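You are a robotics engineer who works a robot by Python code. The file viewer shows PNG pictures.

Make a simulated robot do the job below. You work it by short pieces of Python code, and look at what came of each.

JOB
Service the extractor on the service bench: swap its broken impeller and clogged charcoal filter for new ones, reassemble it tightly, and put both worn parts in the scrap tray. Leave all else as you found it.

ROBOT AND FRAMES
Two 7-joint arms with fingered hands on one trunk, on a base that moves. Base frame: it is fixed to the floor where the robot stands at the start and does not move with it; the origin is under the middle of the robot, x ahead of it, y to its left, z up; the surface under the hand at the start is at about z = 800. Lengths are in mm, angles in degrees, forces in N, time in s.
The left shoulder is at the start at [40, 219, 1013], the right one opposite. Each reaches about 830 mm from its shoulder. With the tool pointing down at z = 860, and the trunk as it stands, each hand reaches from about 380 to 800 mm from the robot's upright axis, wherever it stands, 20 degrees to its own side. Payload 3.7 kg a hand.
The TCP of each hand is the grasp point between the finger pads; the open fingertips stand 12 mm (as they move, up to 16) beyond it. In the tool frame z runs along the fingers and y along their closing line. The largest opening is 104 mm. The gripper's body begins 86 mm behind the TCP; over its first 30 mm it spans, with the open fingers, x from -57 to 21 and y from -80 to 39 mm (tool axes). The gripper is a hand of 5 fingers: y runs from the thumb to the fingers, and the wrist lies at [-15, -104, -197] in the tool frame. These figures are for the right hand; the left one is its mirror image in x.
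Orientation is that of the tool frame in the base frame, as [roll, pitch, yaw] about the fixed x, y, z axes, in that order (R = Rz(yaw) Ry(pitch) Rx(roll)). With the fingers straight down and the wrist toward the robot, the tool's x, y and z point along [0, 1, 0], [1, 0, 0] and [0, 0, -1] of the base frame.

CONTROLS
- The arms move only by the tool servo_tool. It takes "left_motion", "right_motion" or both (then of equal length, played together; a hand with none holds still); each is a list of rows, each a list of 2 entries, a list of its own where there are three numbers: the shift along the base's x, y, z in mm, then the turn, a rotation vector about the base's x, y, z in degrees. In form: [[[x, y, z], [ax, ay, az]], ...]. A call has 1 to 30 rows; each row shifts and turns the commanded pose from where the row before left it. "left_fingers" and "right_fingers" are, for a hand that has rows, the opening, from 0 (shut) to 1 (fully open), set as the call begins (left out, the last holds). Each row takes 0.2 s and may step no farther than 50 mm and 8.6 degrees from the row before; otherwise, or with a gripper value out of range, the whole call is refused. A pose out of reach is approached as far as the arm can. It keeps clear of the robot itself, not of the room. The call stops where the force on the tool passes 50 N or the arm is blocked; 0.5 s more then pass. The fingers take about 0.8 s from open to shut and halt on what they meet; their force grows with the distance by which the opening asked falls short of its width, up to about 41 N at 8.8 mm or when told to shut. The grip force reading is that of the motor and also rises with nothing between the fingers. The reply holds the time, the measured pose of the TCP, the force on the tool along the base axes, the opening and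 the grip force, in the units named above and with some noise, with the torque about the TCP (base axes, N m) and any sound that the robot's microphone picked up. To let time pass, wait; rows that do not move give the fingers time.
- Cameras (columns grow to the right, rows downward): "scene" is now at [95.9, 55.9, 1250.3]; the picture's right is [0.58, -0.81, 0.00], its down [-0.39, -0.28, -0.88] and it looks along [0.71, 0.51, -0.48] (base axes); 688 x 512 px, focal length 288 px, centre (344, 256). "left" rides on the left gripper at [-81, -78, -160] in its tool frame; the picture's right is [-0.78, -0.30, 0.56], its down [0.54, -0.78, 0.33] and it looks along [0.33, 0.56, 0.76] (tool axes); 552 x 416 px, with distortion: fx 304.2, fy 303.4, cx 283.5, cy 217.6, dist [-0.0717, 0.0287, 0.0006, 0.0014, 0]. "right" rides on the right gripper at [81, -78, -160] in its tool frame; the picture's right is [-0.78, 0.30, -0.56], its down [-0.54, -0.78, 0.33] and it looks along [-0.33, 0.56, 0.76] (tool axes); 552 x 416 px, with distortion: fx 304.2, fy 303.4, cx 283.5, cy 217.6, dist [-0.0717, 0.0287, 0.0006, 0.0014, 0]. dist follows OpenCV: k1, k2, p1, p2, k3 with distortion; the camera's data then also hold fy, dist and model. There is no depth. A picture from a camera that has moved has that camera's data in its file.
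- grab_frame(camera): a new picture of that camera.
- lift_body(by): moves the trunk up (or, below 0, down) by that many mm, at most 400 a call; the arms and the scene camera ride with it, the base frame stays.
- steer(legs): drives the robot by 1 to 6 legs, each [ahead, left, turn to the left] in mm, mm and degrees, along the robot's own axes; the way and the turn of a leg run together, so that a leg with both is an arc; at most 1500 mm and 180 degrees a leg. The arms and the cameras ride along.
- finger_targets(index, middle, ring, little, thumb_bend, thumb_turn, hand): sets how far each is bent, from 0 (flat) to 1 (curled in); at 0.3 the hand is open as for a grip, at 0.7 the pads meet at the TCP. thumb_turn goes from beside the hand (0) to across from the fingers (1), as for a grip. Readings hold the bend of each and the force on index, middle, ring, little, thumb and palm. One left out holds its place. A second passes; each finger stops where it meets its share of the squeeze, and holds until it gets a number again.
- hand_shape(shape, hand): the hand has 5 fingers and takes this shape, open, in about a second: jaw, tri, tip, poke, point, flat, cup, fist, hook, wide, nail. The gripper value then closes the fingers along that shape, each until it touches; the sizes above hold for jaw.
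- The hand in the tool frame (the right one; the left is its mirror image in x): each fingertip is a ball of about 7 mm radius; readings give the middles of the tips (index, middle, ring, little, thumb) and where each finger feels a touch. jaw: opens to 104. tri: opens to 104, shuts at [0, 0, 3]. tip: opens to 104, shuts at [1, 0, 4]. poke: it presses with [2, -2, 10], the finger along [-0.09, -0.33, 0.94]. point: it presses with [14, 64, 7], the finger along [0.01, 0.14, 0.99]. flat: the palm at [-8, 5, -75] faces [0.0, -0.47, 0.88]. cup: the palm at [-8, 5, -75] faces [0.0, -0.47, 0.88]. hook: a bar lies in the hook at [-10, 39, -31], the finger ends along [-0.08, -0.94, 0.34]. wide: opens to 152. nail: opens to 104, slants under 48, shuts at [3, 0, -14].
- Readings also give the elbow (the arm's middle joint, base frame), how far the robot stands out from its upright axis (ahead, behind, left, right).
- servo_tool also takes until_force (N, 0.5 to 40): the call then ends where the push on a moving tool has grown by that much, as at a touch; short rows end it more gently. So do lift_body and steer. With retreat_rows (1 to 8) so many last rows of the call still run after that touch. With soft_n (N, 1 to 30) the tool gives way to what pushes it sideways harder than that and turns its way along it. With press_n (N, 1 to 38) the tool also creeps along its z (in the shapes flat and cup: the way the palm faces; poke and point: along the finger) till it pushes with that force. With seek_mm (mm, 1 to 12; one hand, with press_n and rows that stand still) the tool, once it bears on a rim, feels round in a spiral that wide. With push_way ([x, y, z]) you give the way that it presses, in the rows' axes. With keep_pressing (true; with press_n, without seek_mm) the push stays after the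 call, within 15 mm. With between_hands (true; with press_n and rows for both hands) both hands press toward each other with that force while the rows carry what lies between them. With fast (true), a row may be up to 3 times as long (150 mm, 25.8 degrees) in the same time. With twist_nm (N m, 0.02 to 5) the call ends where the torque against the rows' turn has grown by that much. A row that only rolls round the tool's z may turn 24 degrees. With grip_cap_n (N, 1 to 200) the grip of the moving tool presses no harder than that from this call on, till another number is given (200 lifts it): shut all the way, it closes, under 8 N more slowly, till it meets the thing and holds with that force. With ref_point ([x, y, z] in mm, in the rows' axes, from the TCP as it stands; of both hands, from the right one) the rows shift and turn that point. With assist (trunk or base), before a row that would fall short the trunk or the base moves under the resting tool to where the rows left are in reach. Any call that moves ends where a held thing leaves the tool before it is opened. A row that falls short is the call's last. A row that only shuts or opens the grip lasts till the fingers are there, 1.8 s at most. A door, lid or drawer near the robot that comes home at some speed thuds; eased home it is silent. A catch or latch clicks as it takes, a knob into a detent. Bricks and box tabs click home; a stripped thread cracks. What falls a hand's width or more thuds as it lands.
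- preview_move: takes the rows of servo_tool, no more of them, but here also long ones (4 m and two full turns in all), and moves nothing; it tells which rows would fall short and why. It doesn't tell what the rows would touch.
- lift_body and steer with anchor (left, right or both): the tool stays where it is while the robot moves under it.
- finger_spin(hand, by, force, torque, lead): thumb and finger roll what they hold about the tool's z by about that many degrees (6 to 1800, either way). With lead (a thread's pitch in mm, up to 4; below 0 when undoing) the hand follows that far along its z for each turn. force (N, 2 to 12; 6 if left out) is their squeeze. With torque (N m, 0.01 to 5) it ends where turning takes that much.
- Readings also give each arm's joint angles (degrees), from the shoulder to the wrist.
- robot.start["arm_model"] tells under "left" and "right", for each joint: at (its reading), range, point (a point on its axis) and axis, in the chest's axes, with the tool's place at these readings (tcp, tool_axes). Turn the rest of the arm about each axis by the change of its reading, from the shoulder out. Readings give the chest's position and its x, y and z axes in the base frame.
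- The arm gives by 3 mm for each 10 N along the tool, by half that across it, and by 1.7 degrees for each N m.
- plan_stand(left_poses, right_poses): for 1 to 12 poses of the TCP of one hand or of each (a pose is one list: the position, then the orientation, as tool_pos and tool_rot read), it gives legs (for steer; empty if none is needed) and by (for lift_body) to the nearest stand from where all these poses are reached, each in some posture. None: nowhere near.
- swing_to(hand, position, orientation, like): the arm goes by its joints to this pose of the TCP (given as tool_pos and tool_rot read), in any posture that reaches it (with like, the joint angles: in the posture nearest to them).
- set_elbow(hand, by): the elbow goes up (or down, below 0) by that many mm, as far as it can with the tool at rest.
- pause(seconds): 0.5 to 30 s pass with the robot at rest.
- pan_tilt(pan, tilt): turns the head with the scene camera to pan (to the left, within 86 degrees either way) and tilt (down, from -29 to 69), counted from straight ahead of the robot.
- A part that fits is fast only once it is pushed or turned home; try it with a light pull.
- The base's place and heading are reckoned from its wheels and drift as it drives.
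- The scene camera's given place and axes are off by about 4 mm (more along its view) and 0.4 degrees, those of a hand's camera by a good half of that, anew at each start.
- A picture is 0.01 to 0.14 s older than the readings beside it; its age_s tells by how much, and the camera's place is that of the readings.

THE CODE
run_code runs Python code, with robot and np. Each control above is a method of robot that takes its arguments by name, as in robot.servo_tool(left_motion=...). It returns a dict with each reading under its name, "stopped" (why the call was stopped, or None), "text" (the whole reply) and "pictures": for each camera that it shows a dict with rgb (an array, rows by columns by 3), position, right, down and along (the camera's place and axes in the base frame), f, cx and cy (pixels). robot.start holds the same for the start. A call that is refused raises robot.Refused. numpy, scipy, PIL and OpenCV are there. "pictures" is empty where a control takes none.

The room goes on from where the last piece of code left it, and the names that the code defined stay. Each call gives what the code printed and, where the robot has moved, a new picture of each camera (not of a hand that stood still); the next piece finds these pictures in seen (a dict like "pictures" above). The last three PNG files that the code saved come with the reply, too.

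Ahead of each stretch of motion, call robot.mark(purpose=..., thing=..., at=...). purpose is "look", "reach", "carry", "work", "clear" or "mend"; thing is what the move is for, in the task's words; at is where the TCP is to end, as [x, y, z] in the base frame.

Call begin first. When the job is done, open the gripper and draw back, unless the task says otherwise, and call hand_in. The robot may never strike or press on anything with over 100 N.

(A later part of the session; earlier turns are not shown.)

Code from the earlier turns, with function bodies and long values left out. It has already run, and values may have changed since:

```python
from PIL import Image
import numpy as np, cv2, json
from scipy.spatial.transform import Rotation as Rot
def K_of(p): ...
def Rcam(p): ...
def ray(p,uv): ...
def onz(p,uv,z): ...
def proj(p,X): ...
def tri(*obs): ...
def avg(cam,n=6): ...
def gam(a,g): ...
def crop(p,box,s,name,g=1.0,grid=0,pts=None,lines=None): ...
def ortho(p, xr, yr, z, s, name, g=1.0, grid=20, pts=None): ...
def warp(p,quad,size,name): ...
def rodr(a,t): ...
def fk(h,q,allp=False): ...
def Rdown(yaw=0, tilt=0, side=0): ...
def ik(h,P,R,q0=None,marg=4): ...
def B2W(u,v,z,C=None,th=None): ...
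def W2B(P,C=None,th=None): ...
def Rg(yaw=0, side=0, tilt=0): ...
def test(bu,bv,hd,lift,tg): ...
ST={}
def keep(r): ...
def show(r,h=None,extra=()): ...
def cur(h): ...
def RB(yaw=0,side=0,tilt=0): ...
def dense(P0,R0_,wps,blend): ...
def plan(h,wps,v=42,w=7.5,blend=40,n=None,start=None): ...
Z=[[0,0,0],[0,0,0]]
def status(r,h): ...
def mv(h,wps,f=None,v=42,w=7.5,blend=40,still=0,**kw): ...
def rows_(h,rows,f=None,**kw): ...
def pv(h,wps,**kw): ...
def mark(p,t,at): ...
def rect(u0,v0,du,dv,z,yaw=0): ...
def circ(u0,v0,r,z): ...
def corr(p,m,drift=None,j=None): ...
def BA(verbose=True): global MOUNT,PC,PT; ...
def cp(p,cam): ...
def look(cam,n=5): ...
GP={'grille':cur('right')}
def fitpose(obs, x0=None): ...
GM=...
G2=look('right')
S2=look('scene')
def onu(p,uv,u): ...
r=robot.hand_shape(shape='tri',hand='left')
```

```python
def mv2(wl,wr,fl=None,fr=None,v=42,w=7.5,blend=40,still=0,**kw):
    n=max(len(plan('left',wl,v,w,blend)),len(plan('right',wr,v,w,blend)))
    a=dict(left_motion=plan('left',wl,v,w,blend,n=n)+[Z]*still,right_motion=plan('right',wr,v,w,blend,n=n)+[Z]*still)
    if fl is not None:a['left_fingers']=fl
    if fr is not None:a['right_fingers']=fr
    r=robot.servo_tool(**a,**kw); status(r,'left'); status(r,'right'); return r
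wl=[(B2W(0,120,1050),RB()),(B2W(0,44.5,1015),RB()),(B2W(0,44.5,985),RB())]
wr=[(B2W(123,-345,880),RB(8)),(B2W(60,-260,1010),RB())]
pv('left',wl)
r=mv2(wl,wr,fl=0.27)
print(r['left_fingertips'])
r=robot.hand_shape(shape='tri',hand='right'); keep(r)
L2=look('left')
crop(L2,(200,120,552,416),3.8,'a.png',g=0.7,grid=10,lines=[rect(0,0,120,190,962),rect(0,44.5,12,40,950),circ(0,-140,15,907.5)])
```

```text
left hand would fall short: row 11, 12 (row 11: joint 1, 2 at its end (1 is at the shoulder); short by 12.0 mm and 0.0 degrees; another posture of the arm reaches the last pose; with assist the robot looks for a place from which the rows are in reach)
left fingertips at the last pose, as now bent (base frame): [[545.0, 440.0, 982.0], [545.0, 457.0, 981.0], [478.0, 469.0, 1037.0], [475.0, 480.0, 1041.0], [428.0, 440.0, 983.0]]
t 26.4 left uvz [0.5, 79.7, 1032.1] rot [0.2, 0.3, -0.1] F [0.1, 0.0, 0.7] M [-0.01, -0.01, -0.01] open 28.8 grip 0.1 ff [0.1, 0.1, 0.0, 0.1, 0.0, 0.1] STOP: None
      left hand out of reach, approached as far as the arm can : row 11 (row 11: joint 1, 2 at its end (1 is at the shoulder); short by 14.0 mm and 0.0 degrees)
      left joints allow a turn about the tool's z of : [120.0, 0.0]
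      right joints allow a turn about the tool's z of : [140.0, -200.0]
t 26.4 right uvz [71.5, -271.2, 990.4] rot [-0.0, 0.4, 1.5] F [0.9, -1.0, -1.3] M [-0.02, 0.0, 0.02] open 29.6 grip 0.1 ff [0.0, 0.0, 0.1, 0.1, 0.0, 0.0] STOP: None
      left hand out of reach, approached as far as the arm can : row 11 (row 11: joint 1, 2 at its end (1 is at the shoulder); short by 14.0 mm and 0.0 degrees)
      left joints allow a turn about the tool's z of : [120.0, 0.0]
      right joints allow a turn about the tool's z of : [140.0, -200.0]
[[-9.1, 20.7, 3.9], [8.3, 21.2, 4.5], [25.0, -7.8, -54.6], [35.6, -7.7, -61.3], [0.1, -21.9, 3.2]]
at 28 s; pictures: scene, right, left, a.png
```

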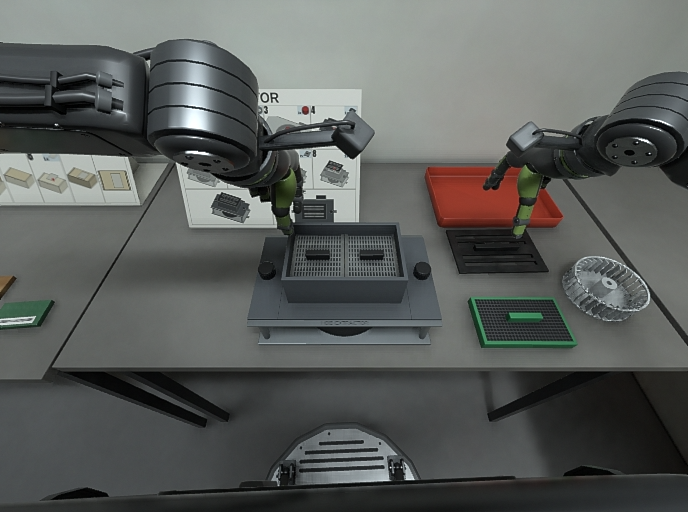

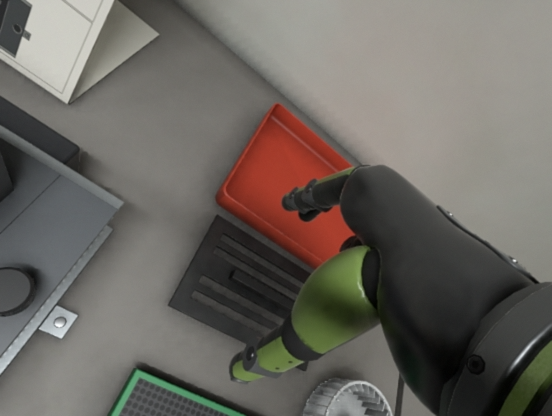

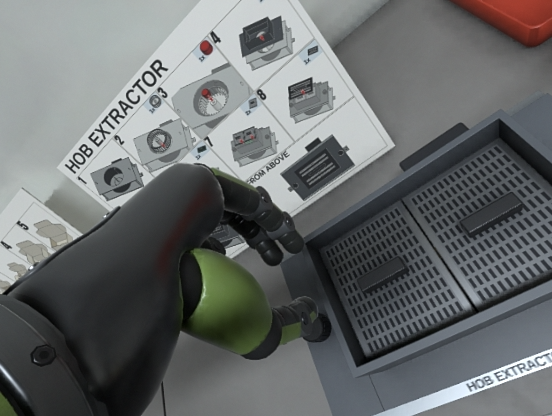

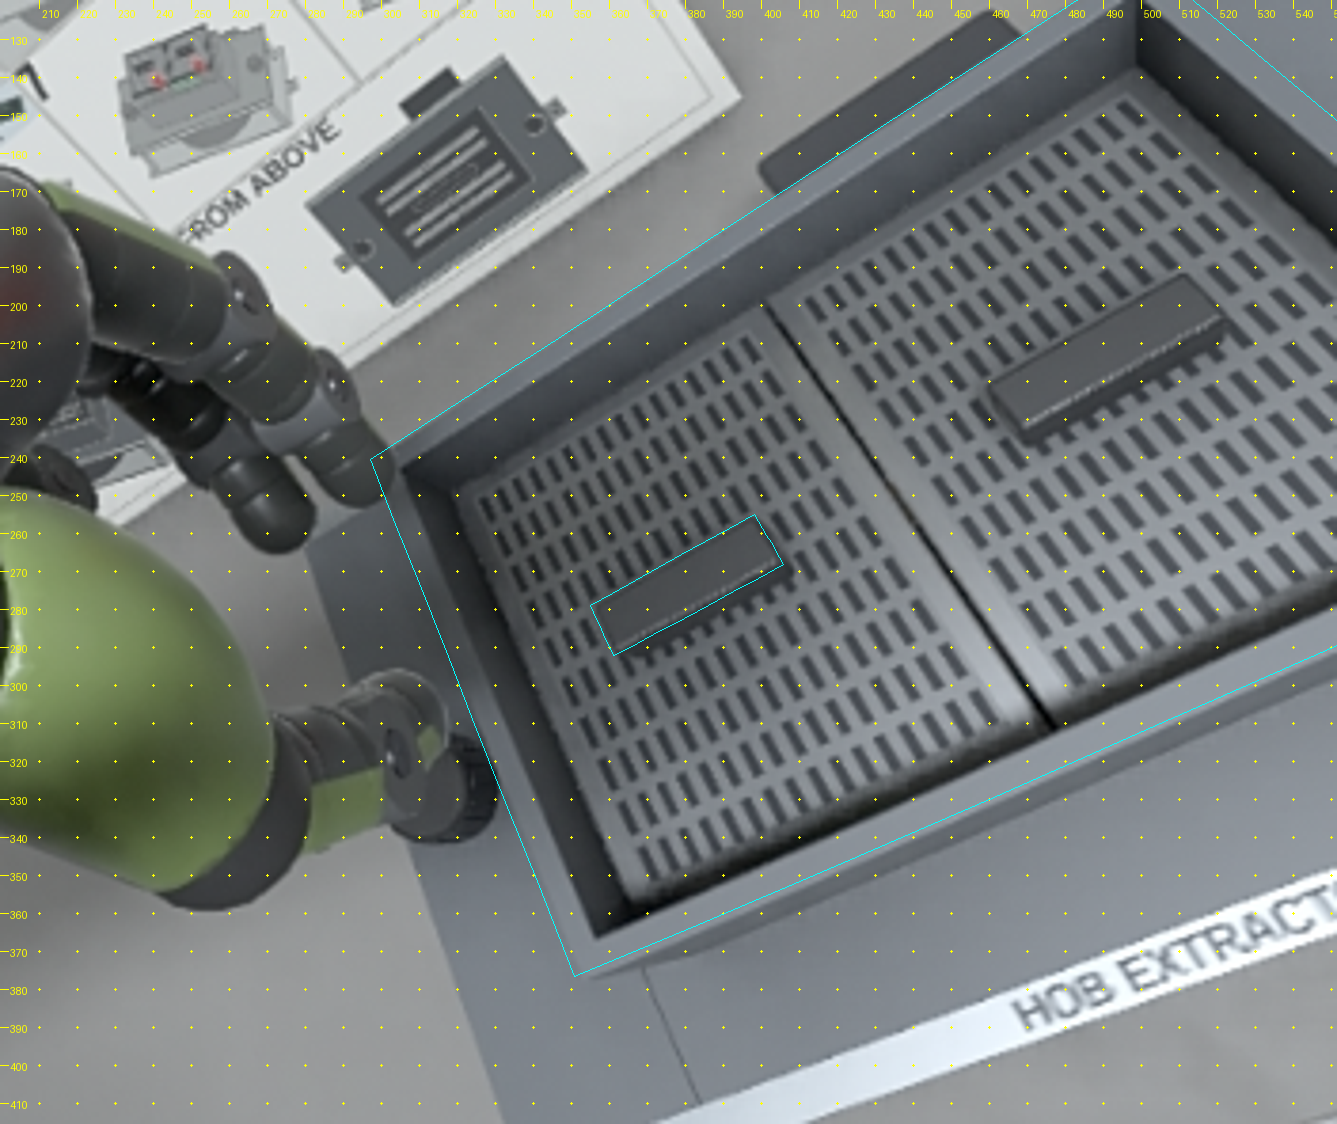

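```python
print(ST['left_joint angles'],ST['right_joint angles'],ST['left_elbow'])
def chest(): return np.array(ST['chest position']),np.array(ST['chest axes']).T
def toC(P,R):
    c,A=chest(); return A.T@(P-c),A.T@R
def fkW(h,q):
    c,A=chest(); p,R,pts=fk(h,q,True); return A@p+c,A@R,[A@x+c for x in pts]
print(W2B(fkW('left',ST['left_joint angles'])[0]))
tP,tR=toC(B2W(0,44.5,1040),RB())
sols=[]
for q0 in ([105,30,-87,122,70,-97,100],[105,30,87,122,-70,-97,-100],[80,40,-87,122,70,-80,80],[105,30,-87,122,70,-97,-100],[105,30,-87,122,110,-97,20]):
    e,q=ik('left',tP,tR,np.array(q0,float)); print(round(e,1),q.round(0),W2B(fkW('left',q)[2][3]).round())
    if e<1: sols.append(q)
qa=np.array(ST['left_joint angles'])
for q in sols[:2]:
    print('to',q.round())
    for t in np.linspace(0,1,9):
        p,R,pts=fkW('left',qa+(q-qa)*t); print('  ',W2B(p).round(),R[:,2].round(2),W2B(pts[3]).round())
```

```text
[-66.3, 146.4, 88.4, 126.3, 75.9, -88.0, 91.2] [96.7, 71.2, -84.5, 121.3, 69.3, -75.9, 52.6] [337.4, 777.5, 1234.2]
[  -0.18   77.85 1033.15]
0.0 [108.  27. -84. 123.  74. -96.  93.] [ -95.  352. 1215.]
217.0 [ 158.  -19.  143.  137.  -85.  -65. -103.] [-239.  130. 1401.]
0.0 [ 102.   26.  -78.  123.   71. -101.   91.] [ -87.  349. 1191.]
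122.6 [ 166.  -19. -143.  140.   31.  -29. -168.] [-278.  106. 1408.]
0.0 [107.  27. -83. 123.  73. -96.  92.] [ -94.  352. 1211.]
to [108.  27. -84. 123.  74. -96.  93.]
   [  -0.   78. 1033.] [-0.  0. -1.] [-123.  386. 1236.]
   [  35.  235. 1078.] [ 0.09  0.13 -0.99] [-215.  449. 1280.]
   [  12.  362. 1099.] [ 0.13  0.09 -0.99] [-306.  498. 1262.]
   [ -17.  422. 1071.] [ 0.17 -0.1  -0.98] [-360.  528. 1197.]
   [ -14.  401. 1025.] [ 0.19 -0.34 -0.92] [-355.  536. 1116.]
   [  14.  313. 1003.] [ 0.13 -0.52 -0.84] [-294.  520. 1060.]
   [  30.  196. 1015.] [-0.   -0.55 -0.84] [-205.  482. 1058.]
   [  17.   94. 1034.] [-0.08 -0.37 -0.93] [-127.  424. 1117.]
   [   0.   44. 1040.] [-0. -0. -1.] [ -95.  352. 1215.]
to [ 102.   26.  -78.  123.   71. -101.   91.]
   [  -0.   78. 1033.] [-0.  0. -1.] [-123.  386. 1236.]
   [  35.  235. 1078.] [ 0.09  0.13 -0.99] [-213.  449. 1278.]
   [  12.  364. 1098.] [ 0.12  0.1  -0.99] [-304.  498. 1260.]
   [ -20.  426. 1070.] [ 0.16 -0.07 -0.99] [-358.  528. 1195.]
   [ -20.  410. 1022.] [ 0.17 -0.3  -0.94] [-355.  535. 1114.]
   [  8. 327. 996.] [ 0.11 -0.49 -0.87] [-297.  519. 1054.]
   [  28.  211. 1006.] [-0.01 -0.52 -0.85] [-208.  481. 1046.]
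   [  19.  105. 1029.] [-0.09 -0.35 -0.93] [-127.  422. 1097.]
   [   0.   44. 1040.] [-0. -0. -1.] [ -87.  349. 1191.]
at 28 s; pictures: none, as the robot has not moved
```

```python
def eul(R): return Rot.from_matrix(R).as_euler('xyz',degrees=True).round(2).tolist()
mark('mend','grease filter',B2W(0,44.5,1035))
try:
    r=robot.swing_to(hand='left',position=B2W(0,44.5,1035).round(1).tolist(),orientation=eul(RB()),like=[105,27,-82,123,72,-97,92])
    status(r,'left'); print(r['left_joint angles'])
except robot.Refused as e: print('refused',e)
```

```text
refused it found no way there; nothing moved
at 28 s; pictures: scene
```

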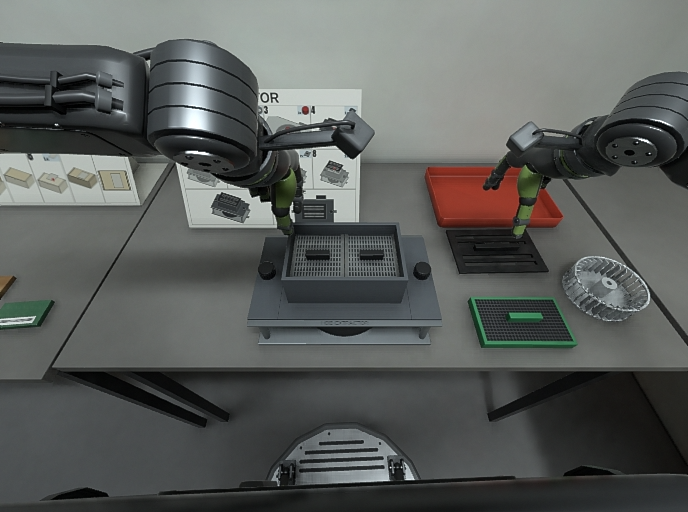

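```python
qa=np.array(ST['left_joint angles']); Pa=cur('left')[0]
for tgt in [(0,260,1060),(0,300,1080),(0,350,1080),(0,400,1080)]:
  for q0 in ([110,60,-90,125,72,-80,60],[80,60,-60,125,72,-90,60],[60,70,-40,125,80,-90,50]):
    tP,tR=toC(B2W(*tgt),RB()); e,q=ik('left',tP,tR,np.array(q0,float))
    path=np.array([fkW('left',qa+(q-qa)*t)[0] for t in np.linspace(0,1,21)])
    a=Pa;b=B2W(*tgt);tt=np.clip((path-a)@(b-a)/((b-a)@(b-a)),0,1);dev=np.linalg.norm(path-(a+tt[:,None]*(b-a)),axis=1).max()
    print(tgt,round(e,1),q.round(),'dev',round(dev),'minz',path[:,2].min().round(),'max u',max(W2B(p)[0] for p in path).round())
```

```text
(0, 260, 1060) 0.0 [114.  69. -87. 129.  81. -84.  58.] dev 187 minz 1033.0 max u 29.0
(0, 260, 1060) 0.0 [ 86.  66. -55. 129.  76. -96.  56.] dev 181 minz 1033.0 max u 29.0
(0, 260, 1060) 0.0 [  75.   61.  -41.  129.   73. -103.   54.] dev 183 minz 1033.0 max u 29.0
(0, 300, 1080) 0.0 [115.  74. -85. 124.  85. -85.  49.] dev 163 minz 1033.0 max u 30.0
(0, 300, 1080) 0.0 [ 87.  71. -53. 124.  80. -95.  47.] dev 152 minz 1033.0 max u 30.0
(0, 300, 1080) 0.0 [  75.   66.  -37.  124.   77. -102.   46.] dev 151 minz 1033.0 max u 30.0
(0, 350, 1080) 0.0 [115.  81. -85. 120.  86. -84.  38.] dev 141 minz 1033.0 max u 32.0
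(0, 350, 1080) 0.0 [ 85.  78. -52. 120.  83. -90.  38.] dev 122 minz 1033.0 max u 32.0
(0, 350, 1080) 0.0 [ 70.  75. -34. 120.  80. -96.  37.] dev 114 minz 1033.0 max u 32.0
(0, 400, 1080) 0.0 [115.  85. -85. 115.  87. -83.  28.] dev 124 minz 1033.0 max u 34.0
(0, 400, 1080) 0.0 [ 85.  84. -53. 115.  85. -86.  28.] dev 100 minz 1033.0 max u 34.0
(0, 400, 1080) 0.0 [ 66.  82. -33. 115.  83. -90.  27.] dev 87 minz 1033.0 max u 35.0
at 28 s; pictures: none, as the robot has not moved
```

```python
def pv(h,wps,**kw):
    r=robot.preview_move(**{h+'_motion':plan(h,wps,**kw)}); t=r['text'].split('\n')[0]
    if not t.startswith('every row'): print(r['text']); raise RuntimeError('would fall short')
    return r
mark('clear','grease filter',B2W(0,300,1080))
r=robot.swing_to(hand='left',position=B2W(0,300,1080).round(1).tolist(),orientation=eul(RB()),like=[87,71,-53,124,80,-95,47])
status(r,'left'); print(r['left_joint angles'])
wr=[(B2W(0,-44.5,1020),RB()),(B2W(0,-44.5,978),RB())]
pv('right',wr)
mark('reach','grease filter',B2W(0,-44.5,950))
r=mv('right',wr,f=0.27)
R3=look('right')
crop(R3,(60,120,400,416),3.8,'a.png',g=0.7,grid=10,lines=[rect(0,0,120,190,962),rect(0,44.5,12,40,950),rect(0,-44.5,12,40,950),circ(0,140,15,907.5)])
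```

```text
t 34.5 left uvz [0.6, 299.8, 1079.7] rot [-0.2, 0.3, 0.1] F [-1.0, 0.3, -0.3] M [-0.03, -0.02, -0.04] open 28.8 grip 0.0 ff [0.0, 0.1, 0.0, 0.1, 0.0, 0.0] STOP: None
[83.8, 69.6, -48.8, 124.7, 79.5, -96.8, 47.8]
t 37.4 right uvz [1.3, -44.7, 977.8] rot [-0.1, -0.3, -0.0] F [0.6, 0.2, -0.5] M [0.04, 0.01, 0.01] open 27.6 grip 0.1 ff [0.1, 0.1, 0.0, 0.1, 0.1, 0.1] STOP: None
      right joints allow a turn about the tool's z of : [120.0, -250.0]
at 37 s; pictures: scene, right, left, a.png
```

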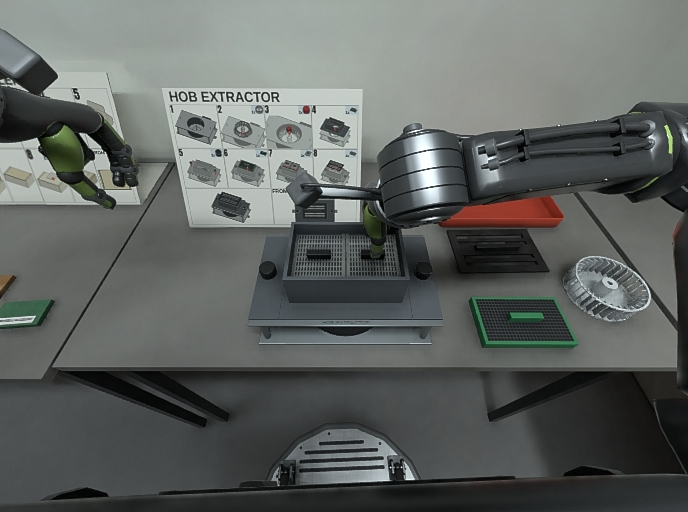

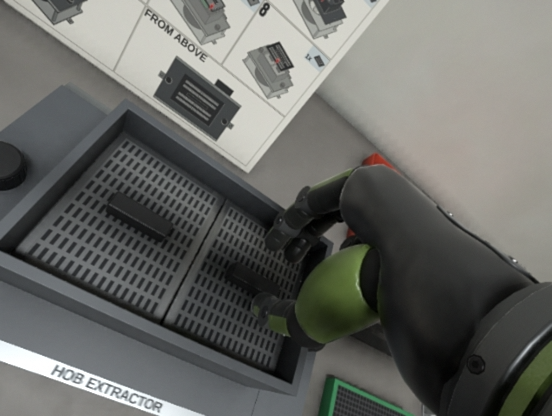

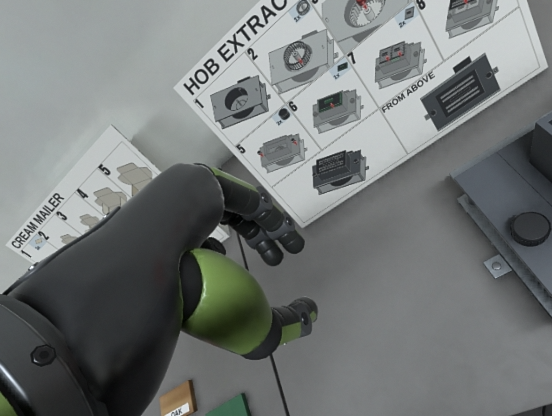

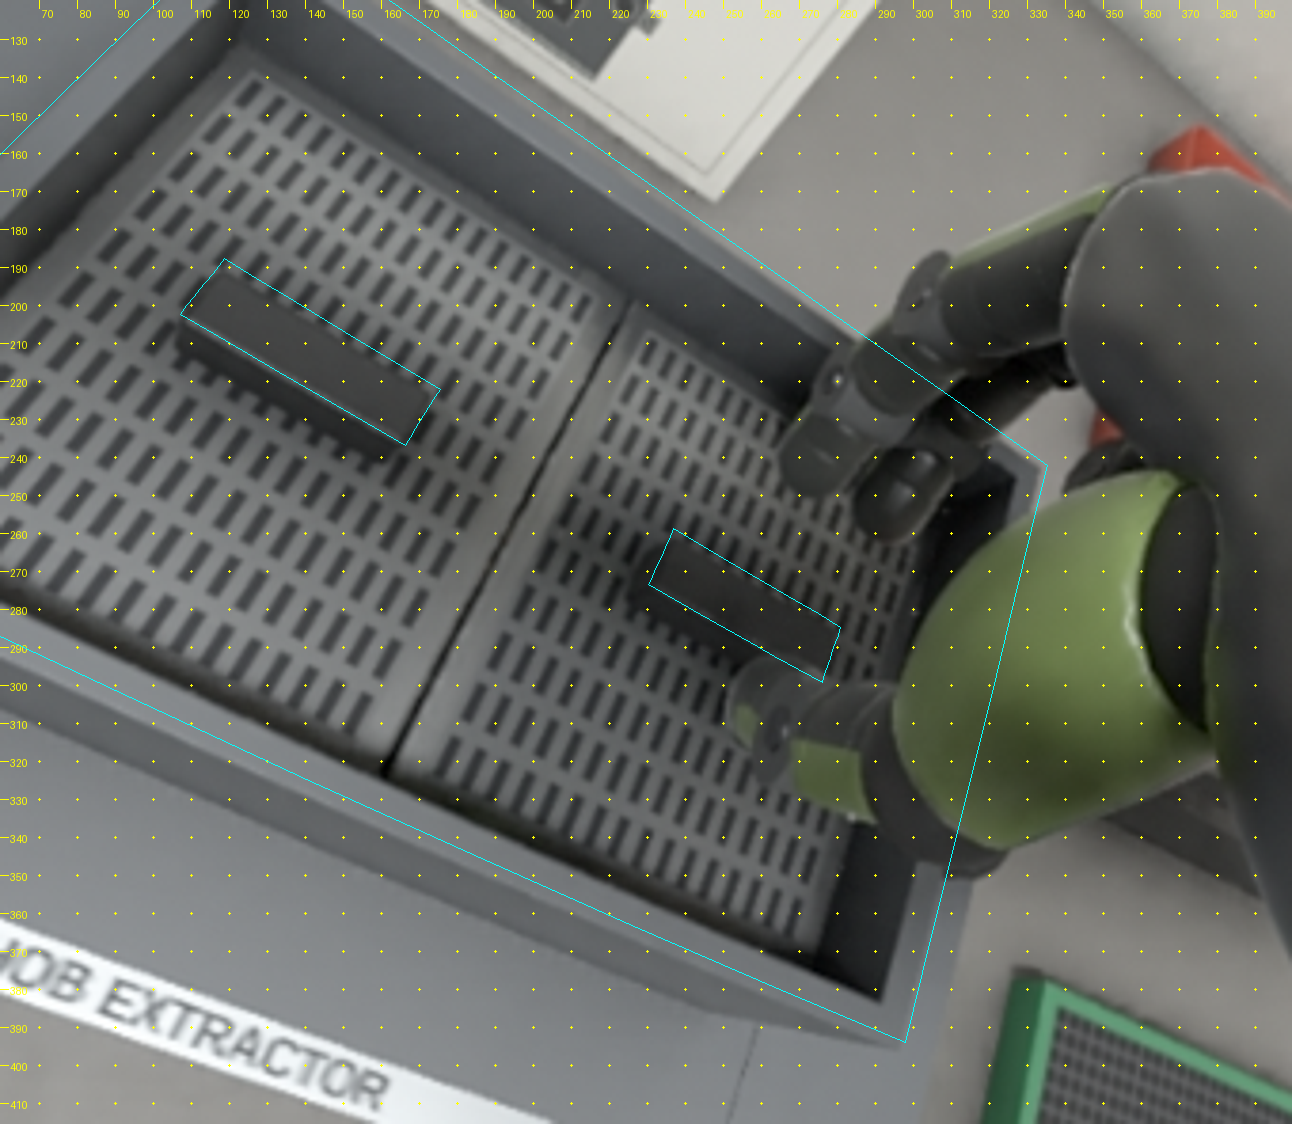

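```python
r=mv('right',[(B2W(-0.3,-44.5,950.3),RB())],v=12,until_force=4)
r=rows_('right',[Z],f=0,grip_cap_n=14)
print(r['right_fingertips'])
GP['gfR']=cur('right'); GR0=look('right')
mark('carry','grease filter',B2W(255,-135,820))
up=lambda *a:[[[0,0,z],[0,0,0]] for z in a]
r=rows_('right',up(2,4,8,12,12,6)+[Z,Z])
GR1=look('right')
im=Image.new('RGB',(1400,800)); im.paste(crop(GR0,(130,140,363,406),3,None,g=0.7,grid=20),(0,0)); im.paste(crop(GR1,(130,140,363,406),3,None,g=0.7,grid=20),(700,0)); im.save('a.png')
```

```text
t 38.9 right uvz [-1.7, -45.5, 950.7] rot [-0.1, -0.3, -0.0] F [-0.3, 0.3, 1.2] M [0.0, 0.01, 0.0] open 27.6 grip 0.0 ff [0.0, 0.0, 0.0, 0.0, 0.6, 0.1] STOP: None
      right_touch : [None, None, None, None, [4.1, -24.9, 12.5]]
      right joints allow a turn about the tool's z of : [80.0, -250.0]
t 40.1 right uvz [-1.2, -45.6, 951.0] rot [-0.1, -0.4, -0.0] F [1.5, 0.7, 0.5] M [0.0, -0.05, -0.03] open 5.8 grip 14.2 ff [6.8, 3.9, 0.1, 0.1, 8.7, 0.0] STOP: None
      left_mean force : [-0.2, 0.12, -0.22]
      right_mean force : [0.55, 0.31, 0.41]
      right_touch : [[9.0, 5.5, 5.4], [-9.8, 5.8, 3.9], None, None, [0.0, -5.3, 2.7]]
      right joints allow a turn about the tool's z of : [80.0, -250.0]
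[[8.7, 11.5, 5.0], [-8.9, 11.7, 4.3], [-25.2, -7.0, -56.9], [-36.4, -8.3, -64.3], [-0.4, -10.9, 3.2]]
t 42.0 right uvz [-0.6, -46.9, 993.3] rot [-0.1, -0.3, -0.0] F [0.2, 0.8, -0.2] M [-0.04, 0.0, 0.0] open 5.3 grip 13.8 ff [7.6, 6.7, 0.0, 0.0, 14.3, 0.0] STOP: None
      left_mean force : [0.04, -0.2, -0.25]
      right_mean force : [-0.06, 0.44, -1.01]
      right_touch : [[10.0, 4.4, 3.6], [-7.0, 5.0, 3.8], None, None, [0.5, -7.2, 3.2]]
      right joints allow a turn about the tool's z of : [120.0, -250.0]
at 42 s; pictures: scene, right, a.png
```

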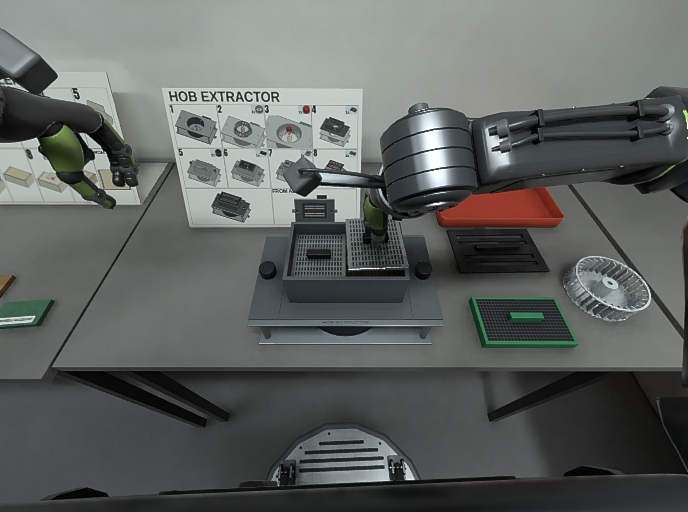

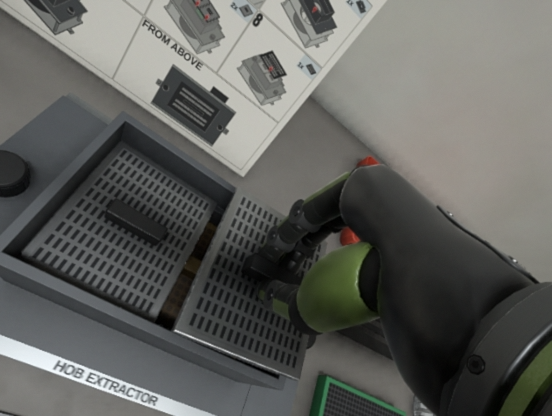

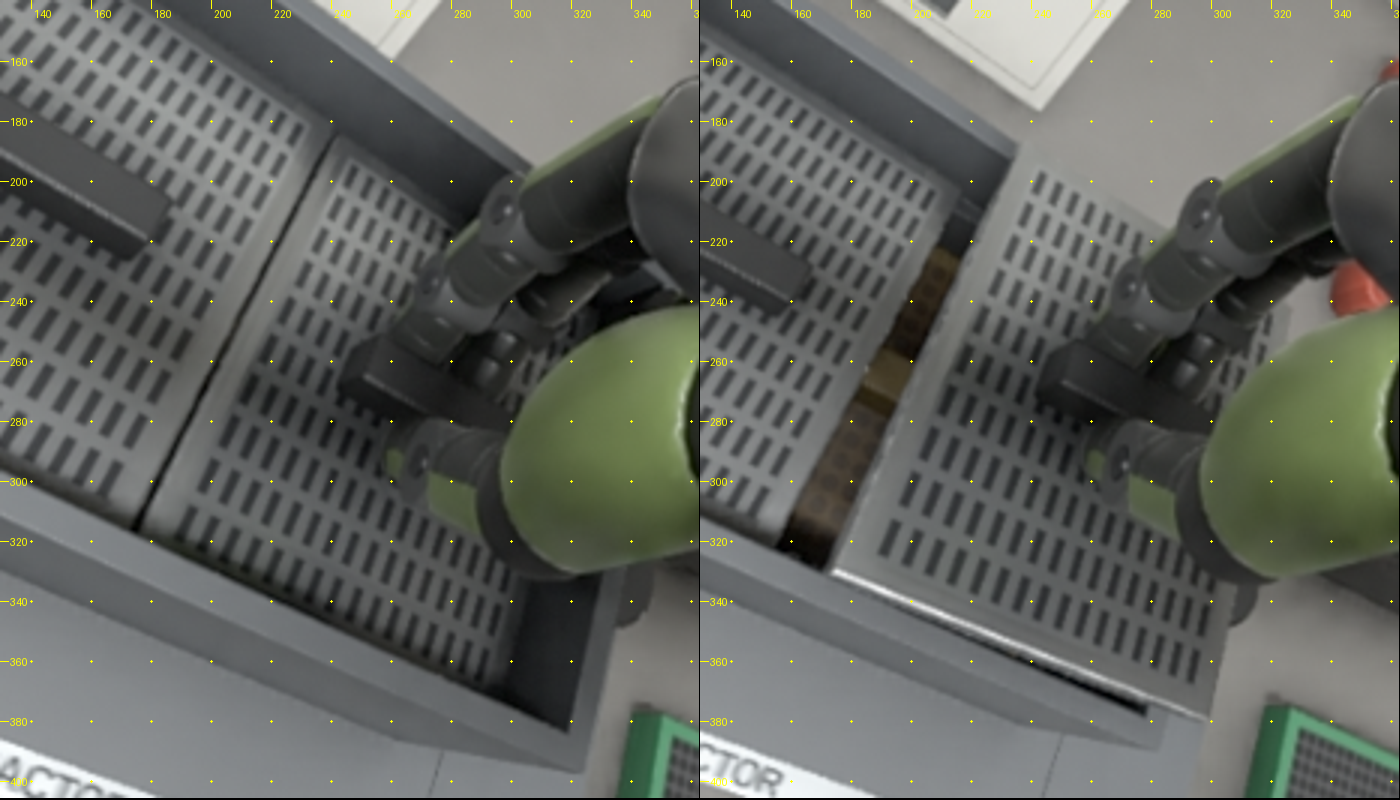

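```python
# keep an estimate of the commanded pose, so that the arm's 1 mm of lag is not counted twice
CMD={h:cur(h) for h in('left','right')}
CMD['left']=(B2W(0,300,1080),RB()); CMD['right']=(B2W(-0.3,-46,994),cur('right')[1])
def sync(h): CMD[h]=cur(h)
def track(h,rows,r):
    P,R=CMD[h]; P=P.copy()
    for d,a in rows: P=P+d; R=Rot.from_rotvec(np.radians(a)).as_matrix()@R
    Pm,Rm=cur(h); e=Pm-P; ea=Rot.from_matrix(Rm@R.T).as_rotvec()
    if r.get('stopped') or np.linalg.norm(e)>3.5 or np.degrees(np.linalg.norm(ea))>1.5:
        tot=np.sum([d for d,a in rows],0); n=np.linalg.norm(tot)
        if n>0.5:
            t=tot/n; P=P+t*(e@t); e=Pm-P
        if np.linalg.norm(e)>3: P=Pm
        if np.degrees(np.linalg.norm(ea))>1.0: R=Rm
    else:
        P=P+0.2*e; R=Rot.from_rotvec(0.2*ea).as_matrix()@R
    CMD[h]=(P,R)
_plan=plan
def plan(h,wps,v=42,w=7.5,blend=40,n=None,start=None): return _plan(h,wps,v,w,blend,n,start or CMD[h])
def rows_(h,rows,f=None,**kw):
    a={h+'_motion':rows}
    if f is not None: a[h+'_fingers']=f
    r=robot.servo_tool(**a,**kw); status(r,h); track(h,rows,r); return r
def mv(h,wps,f=None,v=42,w=7.5,blend=40,still=0,check=True,**kw):
    if check: pv(h,wps,v=v,w=w,blend=blend)
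    return rows_(h,plan(h,wps,v,w,blend)+[Z]*still,f,**kw)
def mv2(wl,wr,fl=None,fr=None,v=42,w=7.5,blend=40,still=0,**kw):
    n=max(len(plan('left',wl,v,w,blend)),len(plan('right',wr,v,w,blend)))
    a=dict(left_motion=plan('left',wl,v,w,blend,n=n)+[Z]*still,right_motion=plan('right',wr,v,w,blend,n=n)+[Z]*still)
    t=robot.preview_move(**a)['text']
    if not t.startswith('every row'): print(t); raise RuntimeError('would fall short')
    b=dict(a)
    if fl is not None:b['left_fingers']=fl
    if fr is not None:b['right_fingers']=fr
    r=robot.servo_tool(**b,**kw)
    for h in('left','right'): status(r,h); track(h,a[h+'_motion'],r)
    return r
def status(r,h):
    keep(r); P,R=cur(h); e=Rot.from_matrix(R@RB().T).as_euler('xyz',degrees=True)
    print(f"t {r.get('t')} {h} uvz {np.round(W2B(P),1).tolist()} rot {np.round(e,1).tolist()} F {r[h+'_contact_force']} Fm {r.get(h+'_mean force')} M {r[h+'_moment']} open {r[h+'_opening']} grip {r[h+'_finger_force']} ff {r[h+'_finger forces']} touch {r.get(h+'_touch')} STOP: {r.get('stopped')}")
    known=set(robot.start.keys())
    for k in r:
        if k not in known and 'mean force' not in k and '_touch' not in k and 'joints allow' not in k and not k.startswith('stopped'): print('     ',k,':',r[k])
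    for l in r['text'].split('\n'):
        if l.split(':')[0] not in r: print('     >',l)
mark('carry','grease filter',B2W(220,-135,821))
r=mv('right',[(B2W(60,-70,1005),RB()),(B2W(220,-135,970),RB()),(B2W(220,-135,832),RB())],blend=70)
r=mv('right',[(B2W(220,-135,812),None)],v=4,until_force=2,check=False)
```

```text
t 44.9 right uvz [217.4, -132.7, 832.4] rot [0.3, 0.4, -0.1] F [0.0, -0.3, -1.1] Fm None M [-0.02, -0.01, -0.01] open 6.1 grip 14.3 ff [8.3, 6.1, 0.0, 0.0, 15.0, 0.1] touch [[9.0, 5.1, 4.3], [-7.4, 6.0, 3.9], None, None, [1.4, -7.9, 3.0]] STOP: None
t 46.7 right uvz [219.3, -134.6, 820.3] rot [0.3, 0.3, -0.2] F [0.0, 0.6, -0.2] Fm None M [0.01, -0.03, 0.01] open 6.1 grip 13.8 ff [9.0, 6.1, 0.1, 0.0, 14.5, 0.0] touch [[9.3, 4.7, 5.1], [-7.7, 5.0, 4.2], None, None, [1.4, -8.3, 2.9]] STOP: stopped in row 6 (right hand): the force on the tool changed by as much as was asked; the commanded pose now lies on the row's line, as far along as the tool got
at 47 s; pictures: scene, right
```

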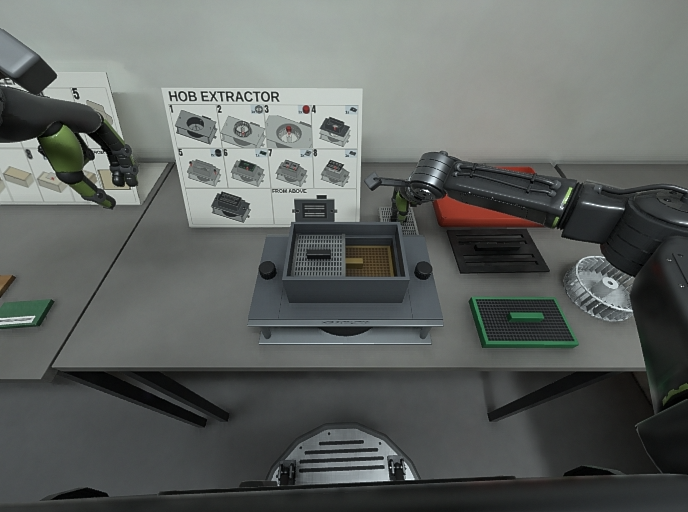

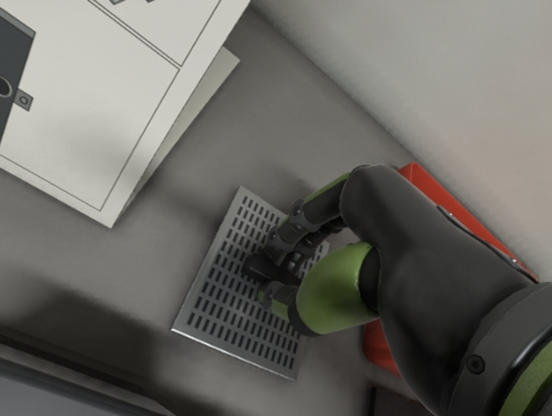

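```python
GP['gfR_set']=cur('right'); GR2=look('right')
mark('clear','grease filter',B2W(100,-260,1000))
r=rows_('right',[Z],f=0.22)
GR3=look('right')
mark('reach','grease filter',B2W(0,44.5,950))
r=mv2([(B2W(0,44.5,1030),RB()),(B2W(0,44.5,975),RB())],[(B2W(220,-135,900),RB()),(B2W(90,-250,1000),RB())],fl=0.25)
L3=look('left')
crop(L3,(200,120,552,416),3.8,'a.png',g=0.7,grid=10,lines=[rect(0,0,120,190,962),rect(0,44.5,12,40,950),rect(0,0,12,60,925),rect(0,0,96,168,908)])
```

```text
t 48.0 right uvz [219.2, -134.1, 820.5] rot [0.3, 0.3, -0.1] F [0.2, -0.2, 0.3] Fm [0.18, 0.15, 0.19] M [0.01, -0.01, -0.01] open 22.9 grip 0.1 ff [0.4, 0.0, 0.0, 0.0, 0.0, 0.1] touch [[9.9, 21.0, 12.1], None, None, None, None] STOP: None
t 51.1 left uvz [1.1, 44.4, 975.7] rot [-0.2, 0.3, 0.1] F [-0.3, 0.4, 0.0] Fm None M [-0.01, 0.0, -0.04] open 25.1 grip 0.1 ff [0.1, 0.0, 0.1, 0.1, 0.0, 0.1] touch None STOP: None
t 51.1 right uvz [89.0, -249.1, 999.1] rot [0.3, 0.3, -0.1] F [-0.2, 0.3, -0.8] Fm None M [-0.01, -0.03, 0.0] open 22.8 grip 0.1 ff [0.0, 0.0, 0.0, 0.0, 0.0, 0.0] touch None STOP: None
at 51 s; pictures: scene, right, left, a.png
```

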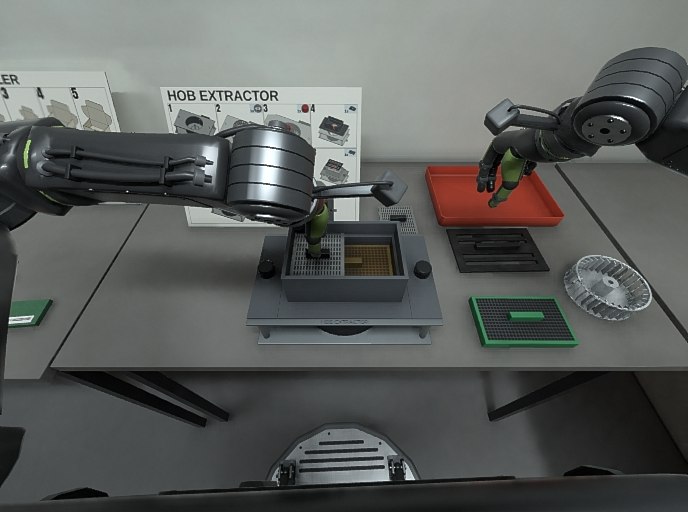

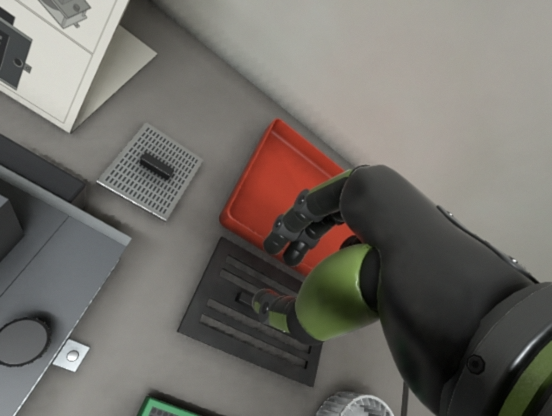

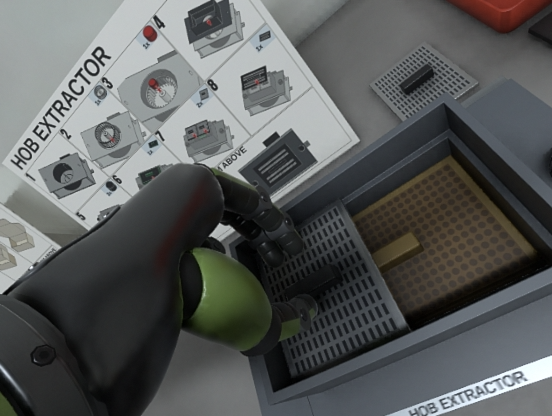

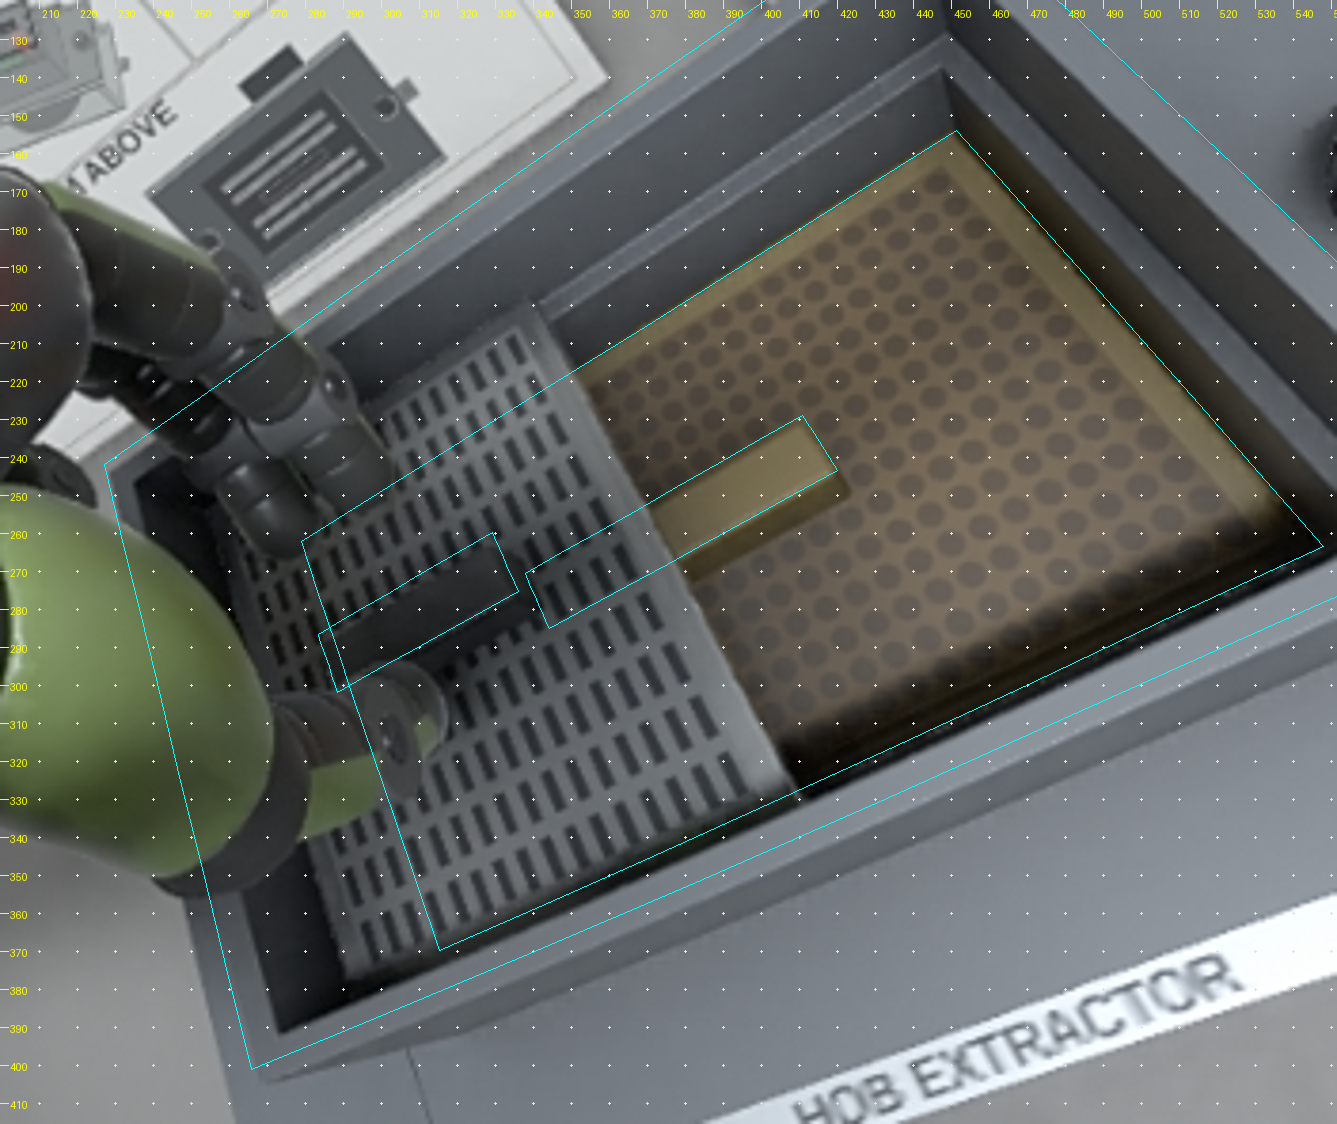

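```python
mark('reach','grease filter',B2W(0,44.5,951))
r=mv('left',[(B2W(-0.5,44.5,950.6),RB())],v=12,until_force=4)
r=rows_('left',[Z],f=0,grip_cap_n=14)
GP['gfL']=cur('left'); GL0=look('left')
mark('carry','grease filter',B2W(132,270,821))
r=rows_('left',up(2,4,8,12,12,6))
assert r['left_opening']>3
GL1=look('left')
r=mv('left',[(B2W(40,140,1010),RB()),(B2W(132,270,970),RB()),(B2W(132,270,830),RB())],blend=70)
r=mv('left',[(B2W(132,270,812),None)],v=4,until_force=2,check=False)
```

```text
t 52.6 left uvz [-1.2, 44.3, 951.9] rot [-0.2, 0.3, 0.1] F [0.6, -0.6, 0.6] Fm None M [0.02, 0.03, 0.0] open 25.1 grip 0.0 ff [0.0, 0.0, 0.1, 0.1, 0.0, 0.0] touch None STOP: None
t 54.1 left uvz [-1.1, 44.4, 951.8] rot [-0.2, 0.3, 0.1] F [0.6, 0.1, 0.6] Fm [0.18, 0.2, 0.22] M [-0.03, 0.02, 0.0] open 8.0 grip 14.1 ff [6.8, 6.4, 0.0, 0.0, 13.2, 0.1] touch [[-8.7, 5.3, 5.3], [9.2, 5.8, 3.1], None, None, [0.1, -6.0, 2.8]] STOP: None
t 55.6 left uvz [-0.1, 44.2, 993.8] rot [-0.2, 0.3, 0.1] F [0.4, -0.2, -0.3] Fm None M [0.01, 0.01, 0.02] open 7.9 grip 14.0 ff [7.0, 6.2, 0.0, 0.1, 13.0, 0.1] touch [[-9.4, 6.5, 3.2], [9.2, 5.6, 3.5], None, None, [0.7, -6.0, 3.1]] STOP: None
t 58.8 left uvz [133.5, 268.9, 830.3] rot [-0.3, -0.0, 0.1] F [0.5, -0.1, -0.5] Fm None M [0.03, 0.0, 0.03] open 7.9 grip 13.9 ff [6.9, 5.9, 0.0, 0.0, 12.7, 0.0] touch [[-8.3, 6.5, 4.1], [9.2, 6.9, 4.0], None, None, [0.1, -5.7, 2.3]] STOP: None
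t 60.4 left uvz [133.2, 269.8, 818.7] rot [-0.3, -0.0, 0.1] F [0.4, -0.1, 0.1] Fm None M [0.01, -0.03, -0.01] open 7.6 grip 13.8 ff [7.3, 6.0, 0.0, 0.0, 13.4, 0.0] touch [[-7.9, 6.0, 4.2], [9.0, 6.5, 4.1], None, None, [-0.3, -5.6, 3.3]] STOP: stopped in row 5 (left hand): the force on the tool changed by as much as was asked; the commanded pose now lies on the row's line, as far along as the tool got
at 60 s; pictures: scene, left
```

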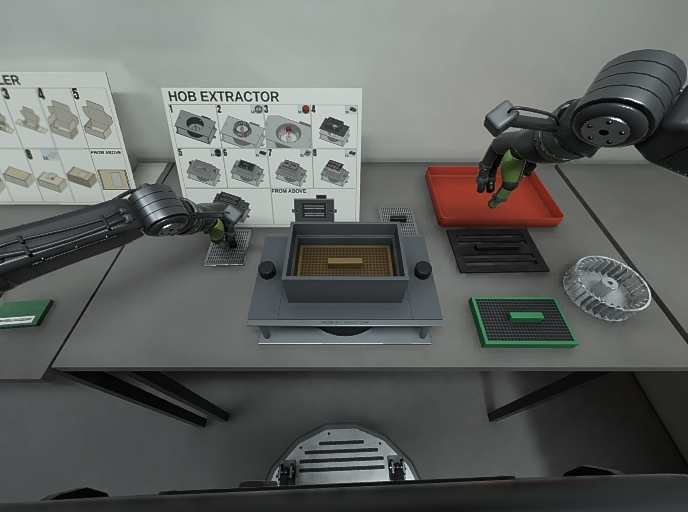

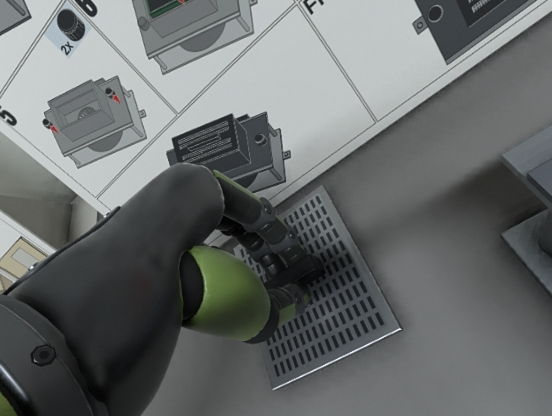

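```python
GP['gfL_set']=cur('left'); GL2=look('left')
mark('clear','grease filter',B2W(60,290,1000))
r=rows_('left',[Z],f=0.22)
GL3=look('left')
for yaw,side in [(-76,0),(-76,-6),(-76,-10),(-85,-10)]:
    wps=[(B2W(0,0,1020),RB(0,side)),(B2W(0,0,922),None)]
    rows=_plan('right',wps,v=200,w=30,start=CMD['right'])
    rows+=_plan('right',[(B2W(0,0,1010),None),(B2W(305,-305,940),RB(yaw,side)),(B2W(305,-305,833),None)],v=60,w=10,start=(B2W(0,0,922),RB(0,side)))
    print(yaw,side,len(rows),robot.preview_move(right_motion=rows)['text'].split('\n')[0])
S3=look('scene')
crop(S3,(415,150,580,280),8,'a.png',g=0.8,grid=10,lines=[rect(306,-380,206,298,832),rect(306,-380,204,292,800),rect(305,-305,96,168,803,-76),circ(290,-455,65,803)])
```

```text
t 61.7 left uvz [133.1, 270.0, 818.5] rot [-0.3, -0.0, 0.1] F [-1.1, -1.4, 0.4] Fm [0.29, -0.01, 0.68] M [-0.03, 0.03, 0.0] open 25.6 grip 9.6 ff [0.1, 0.0, 0.1, 0.0, 0.4, 0.0] touch [None, None, None, None, [-3.7, -24.3, 12.4]] STOP: None
-76 0 16 right hand would fall short: row 14, 15, 16 (row 14: the arm is stretched; short by 10.0 mm and 1.0 degrees; no clear posture reaches the last pose from here; it does with the base 100.0 mm ahead and 0.0 to the left; it does with the tool turned by [9.0, -29.0, 0.0] degrees about the base axes; with assist the robot looks for a place from which the rows are in reach)
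-76 -6 16 every row is in reach
-76 -10 16 every row is in reach
-85 -10 17 every row is in reach
at 62 s; pictures: scene, left, a.png
```

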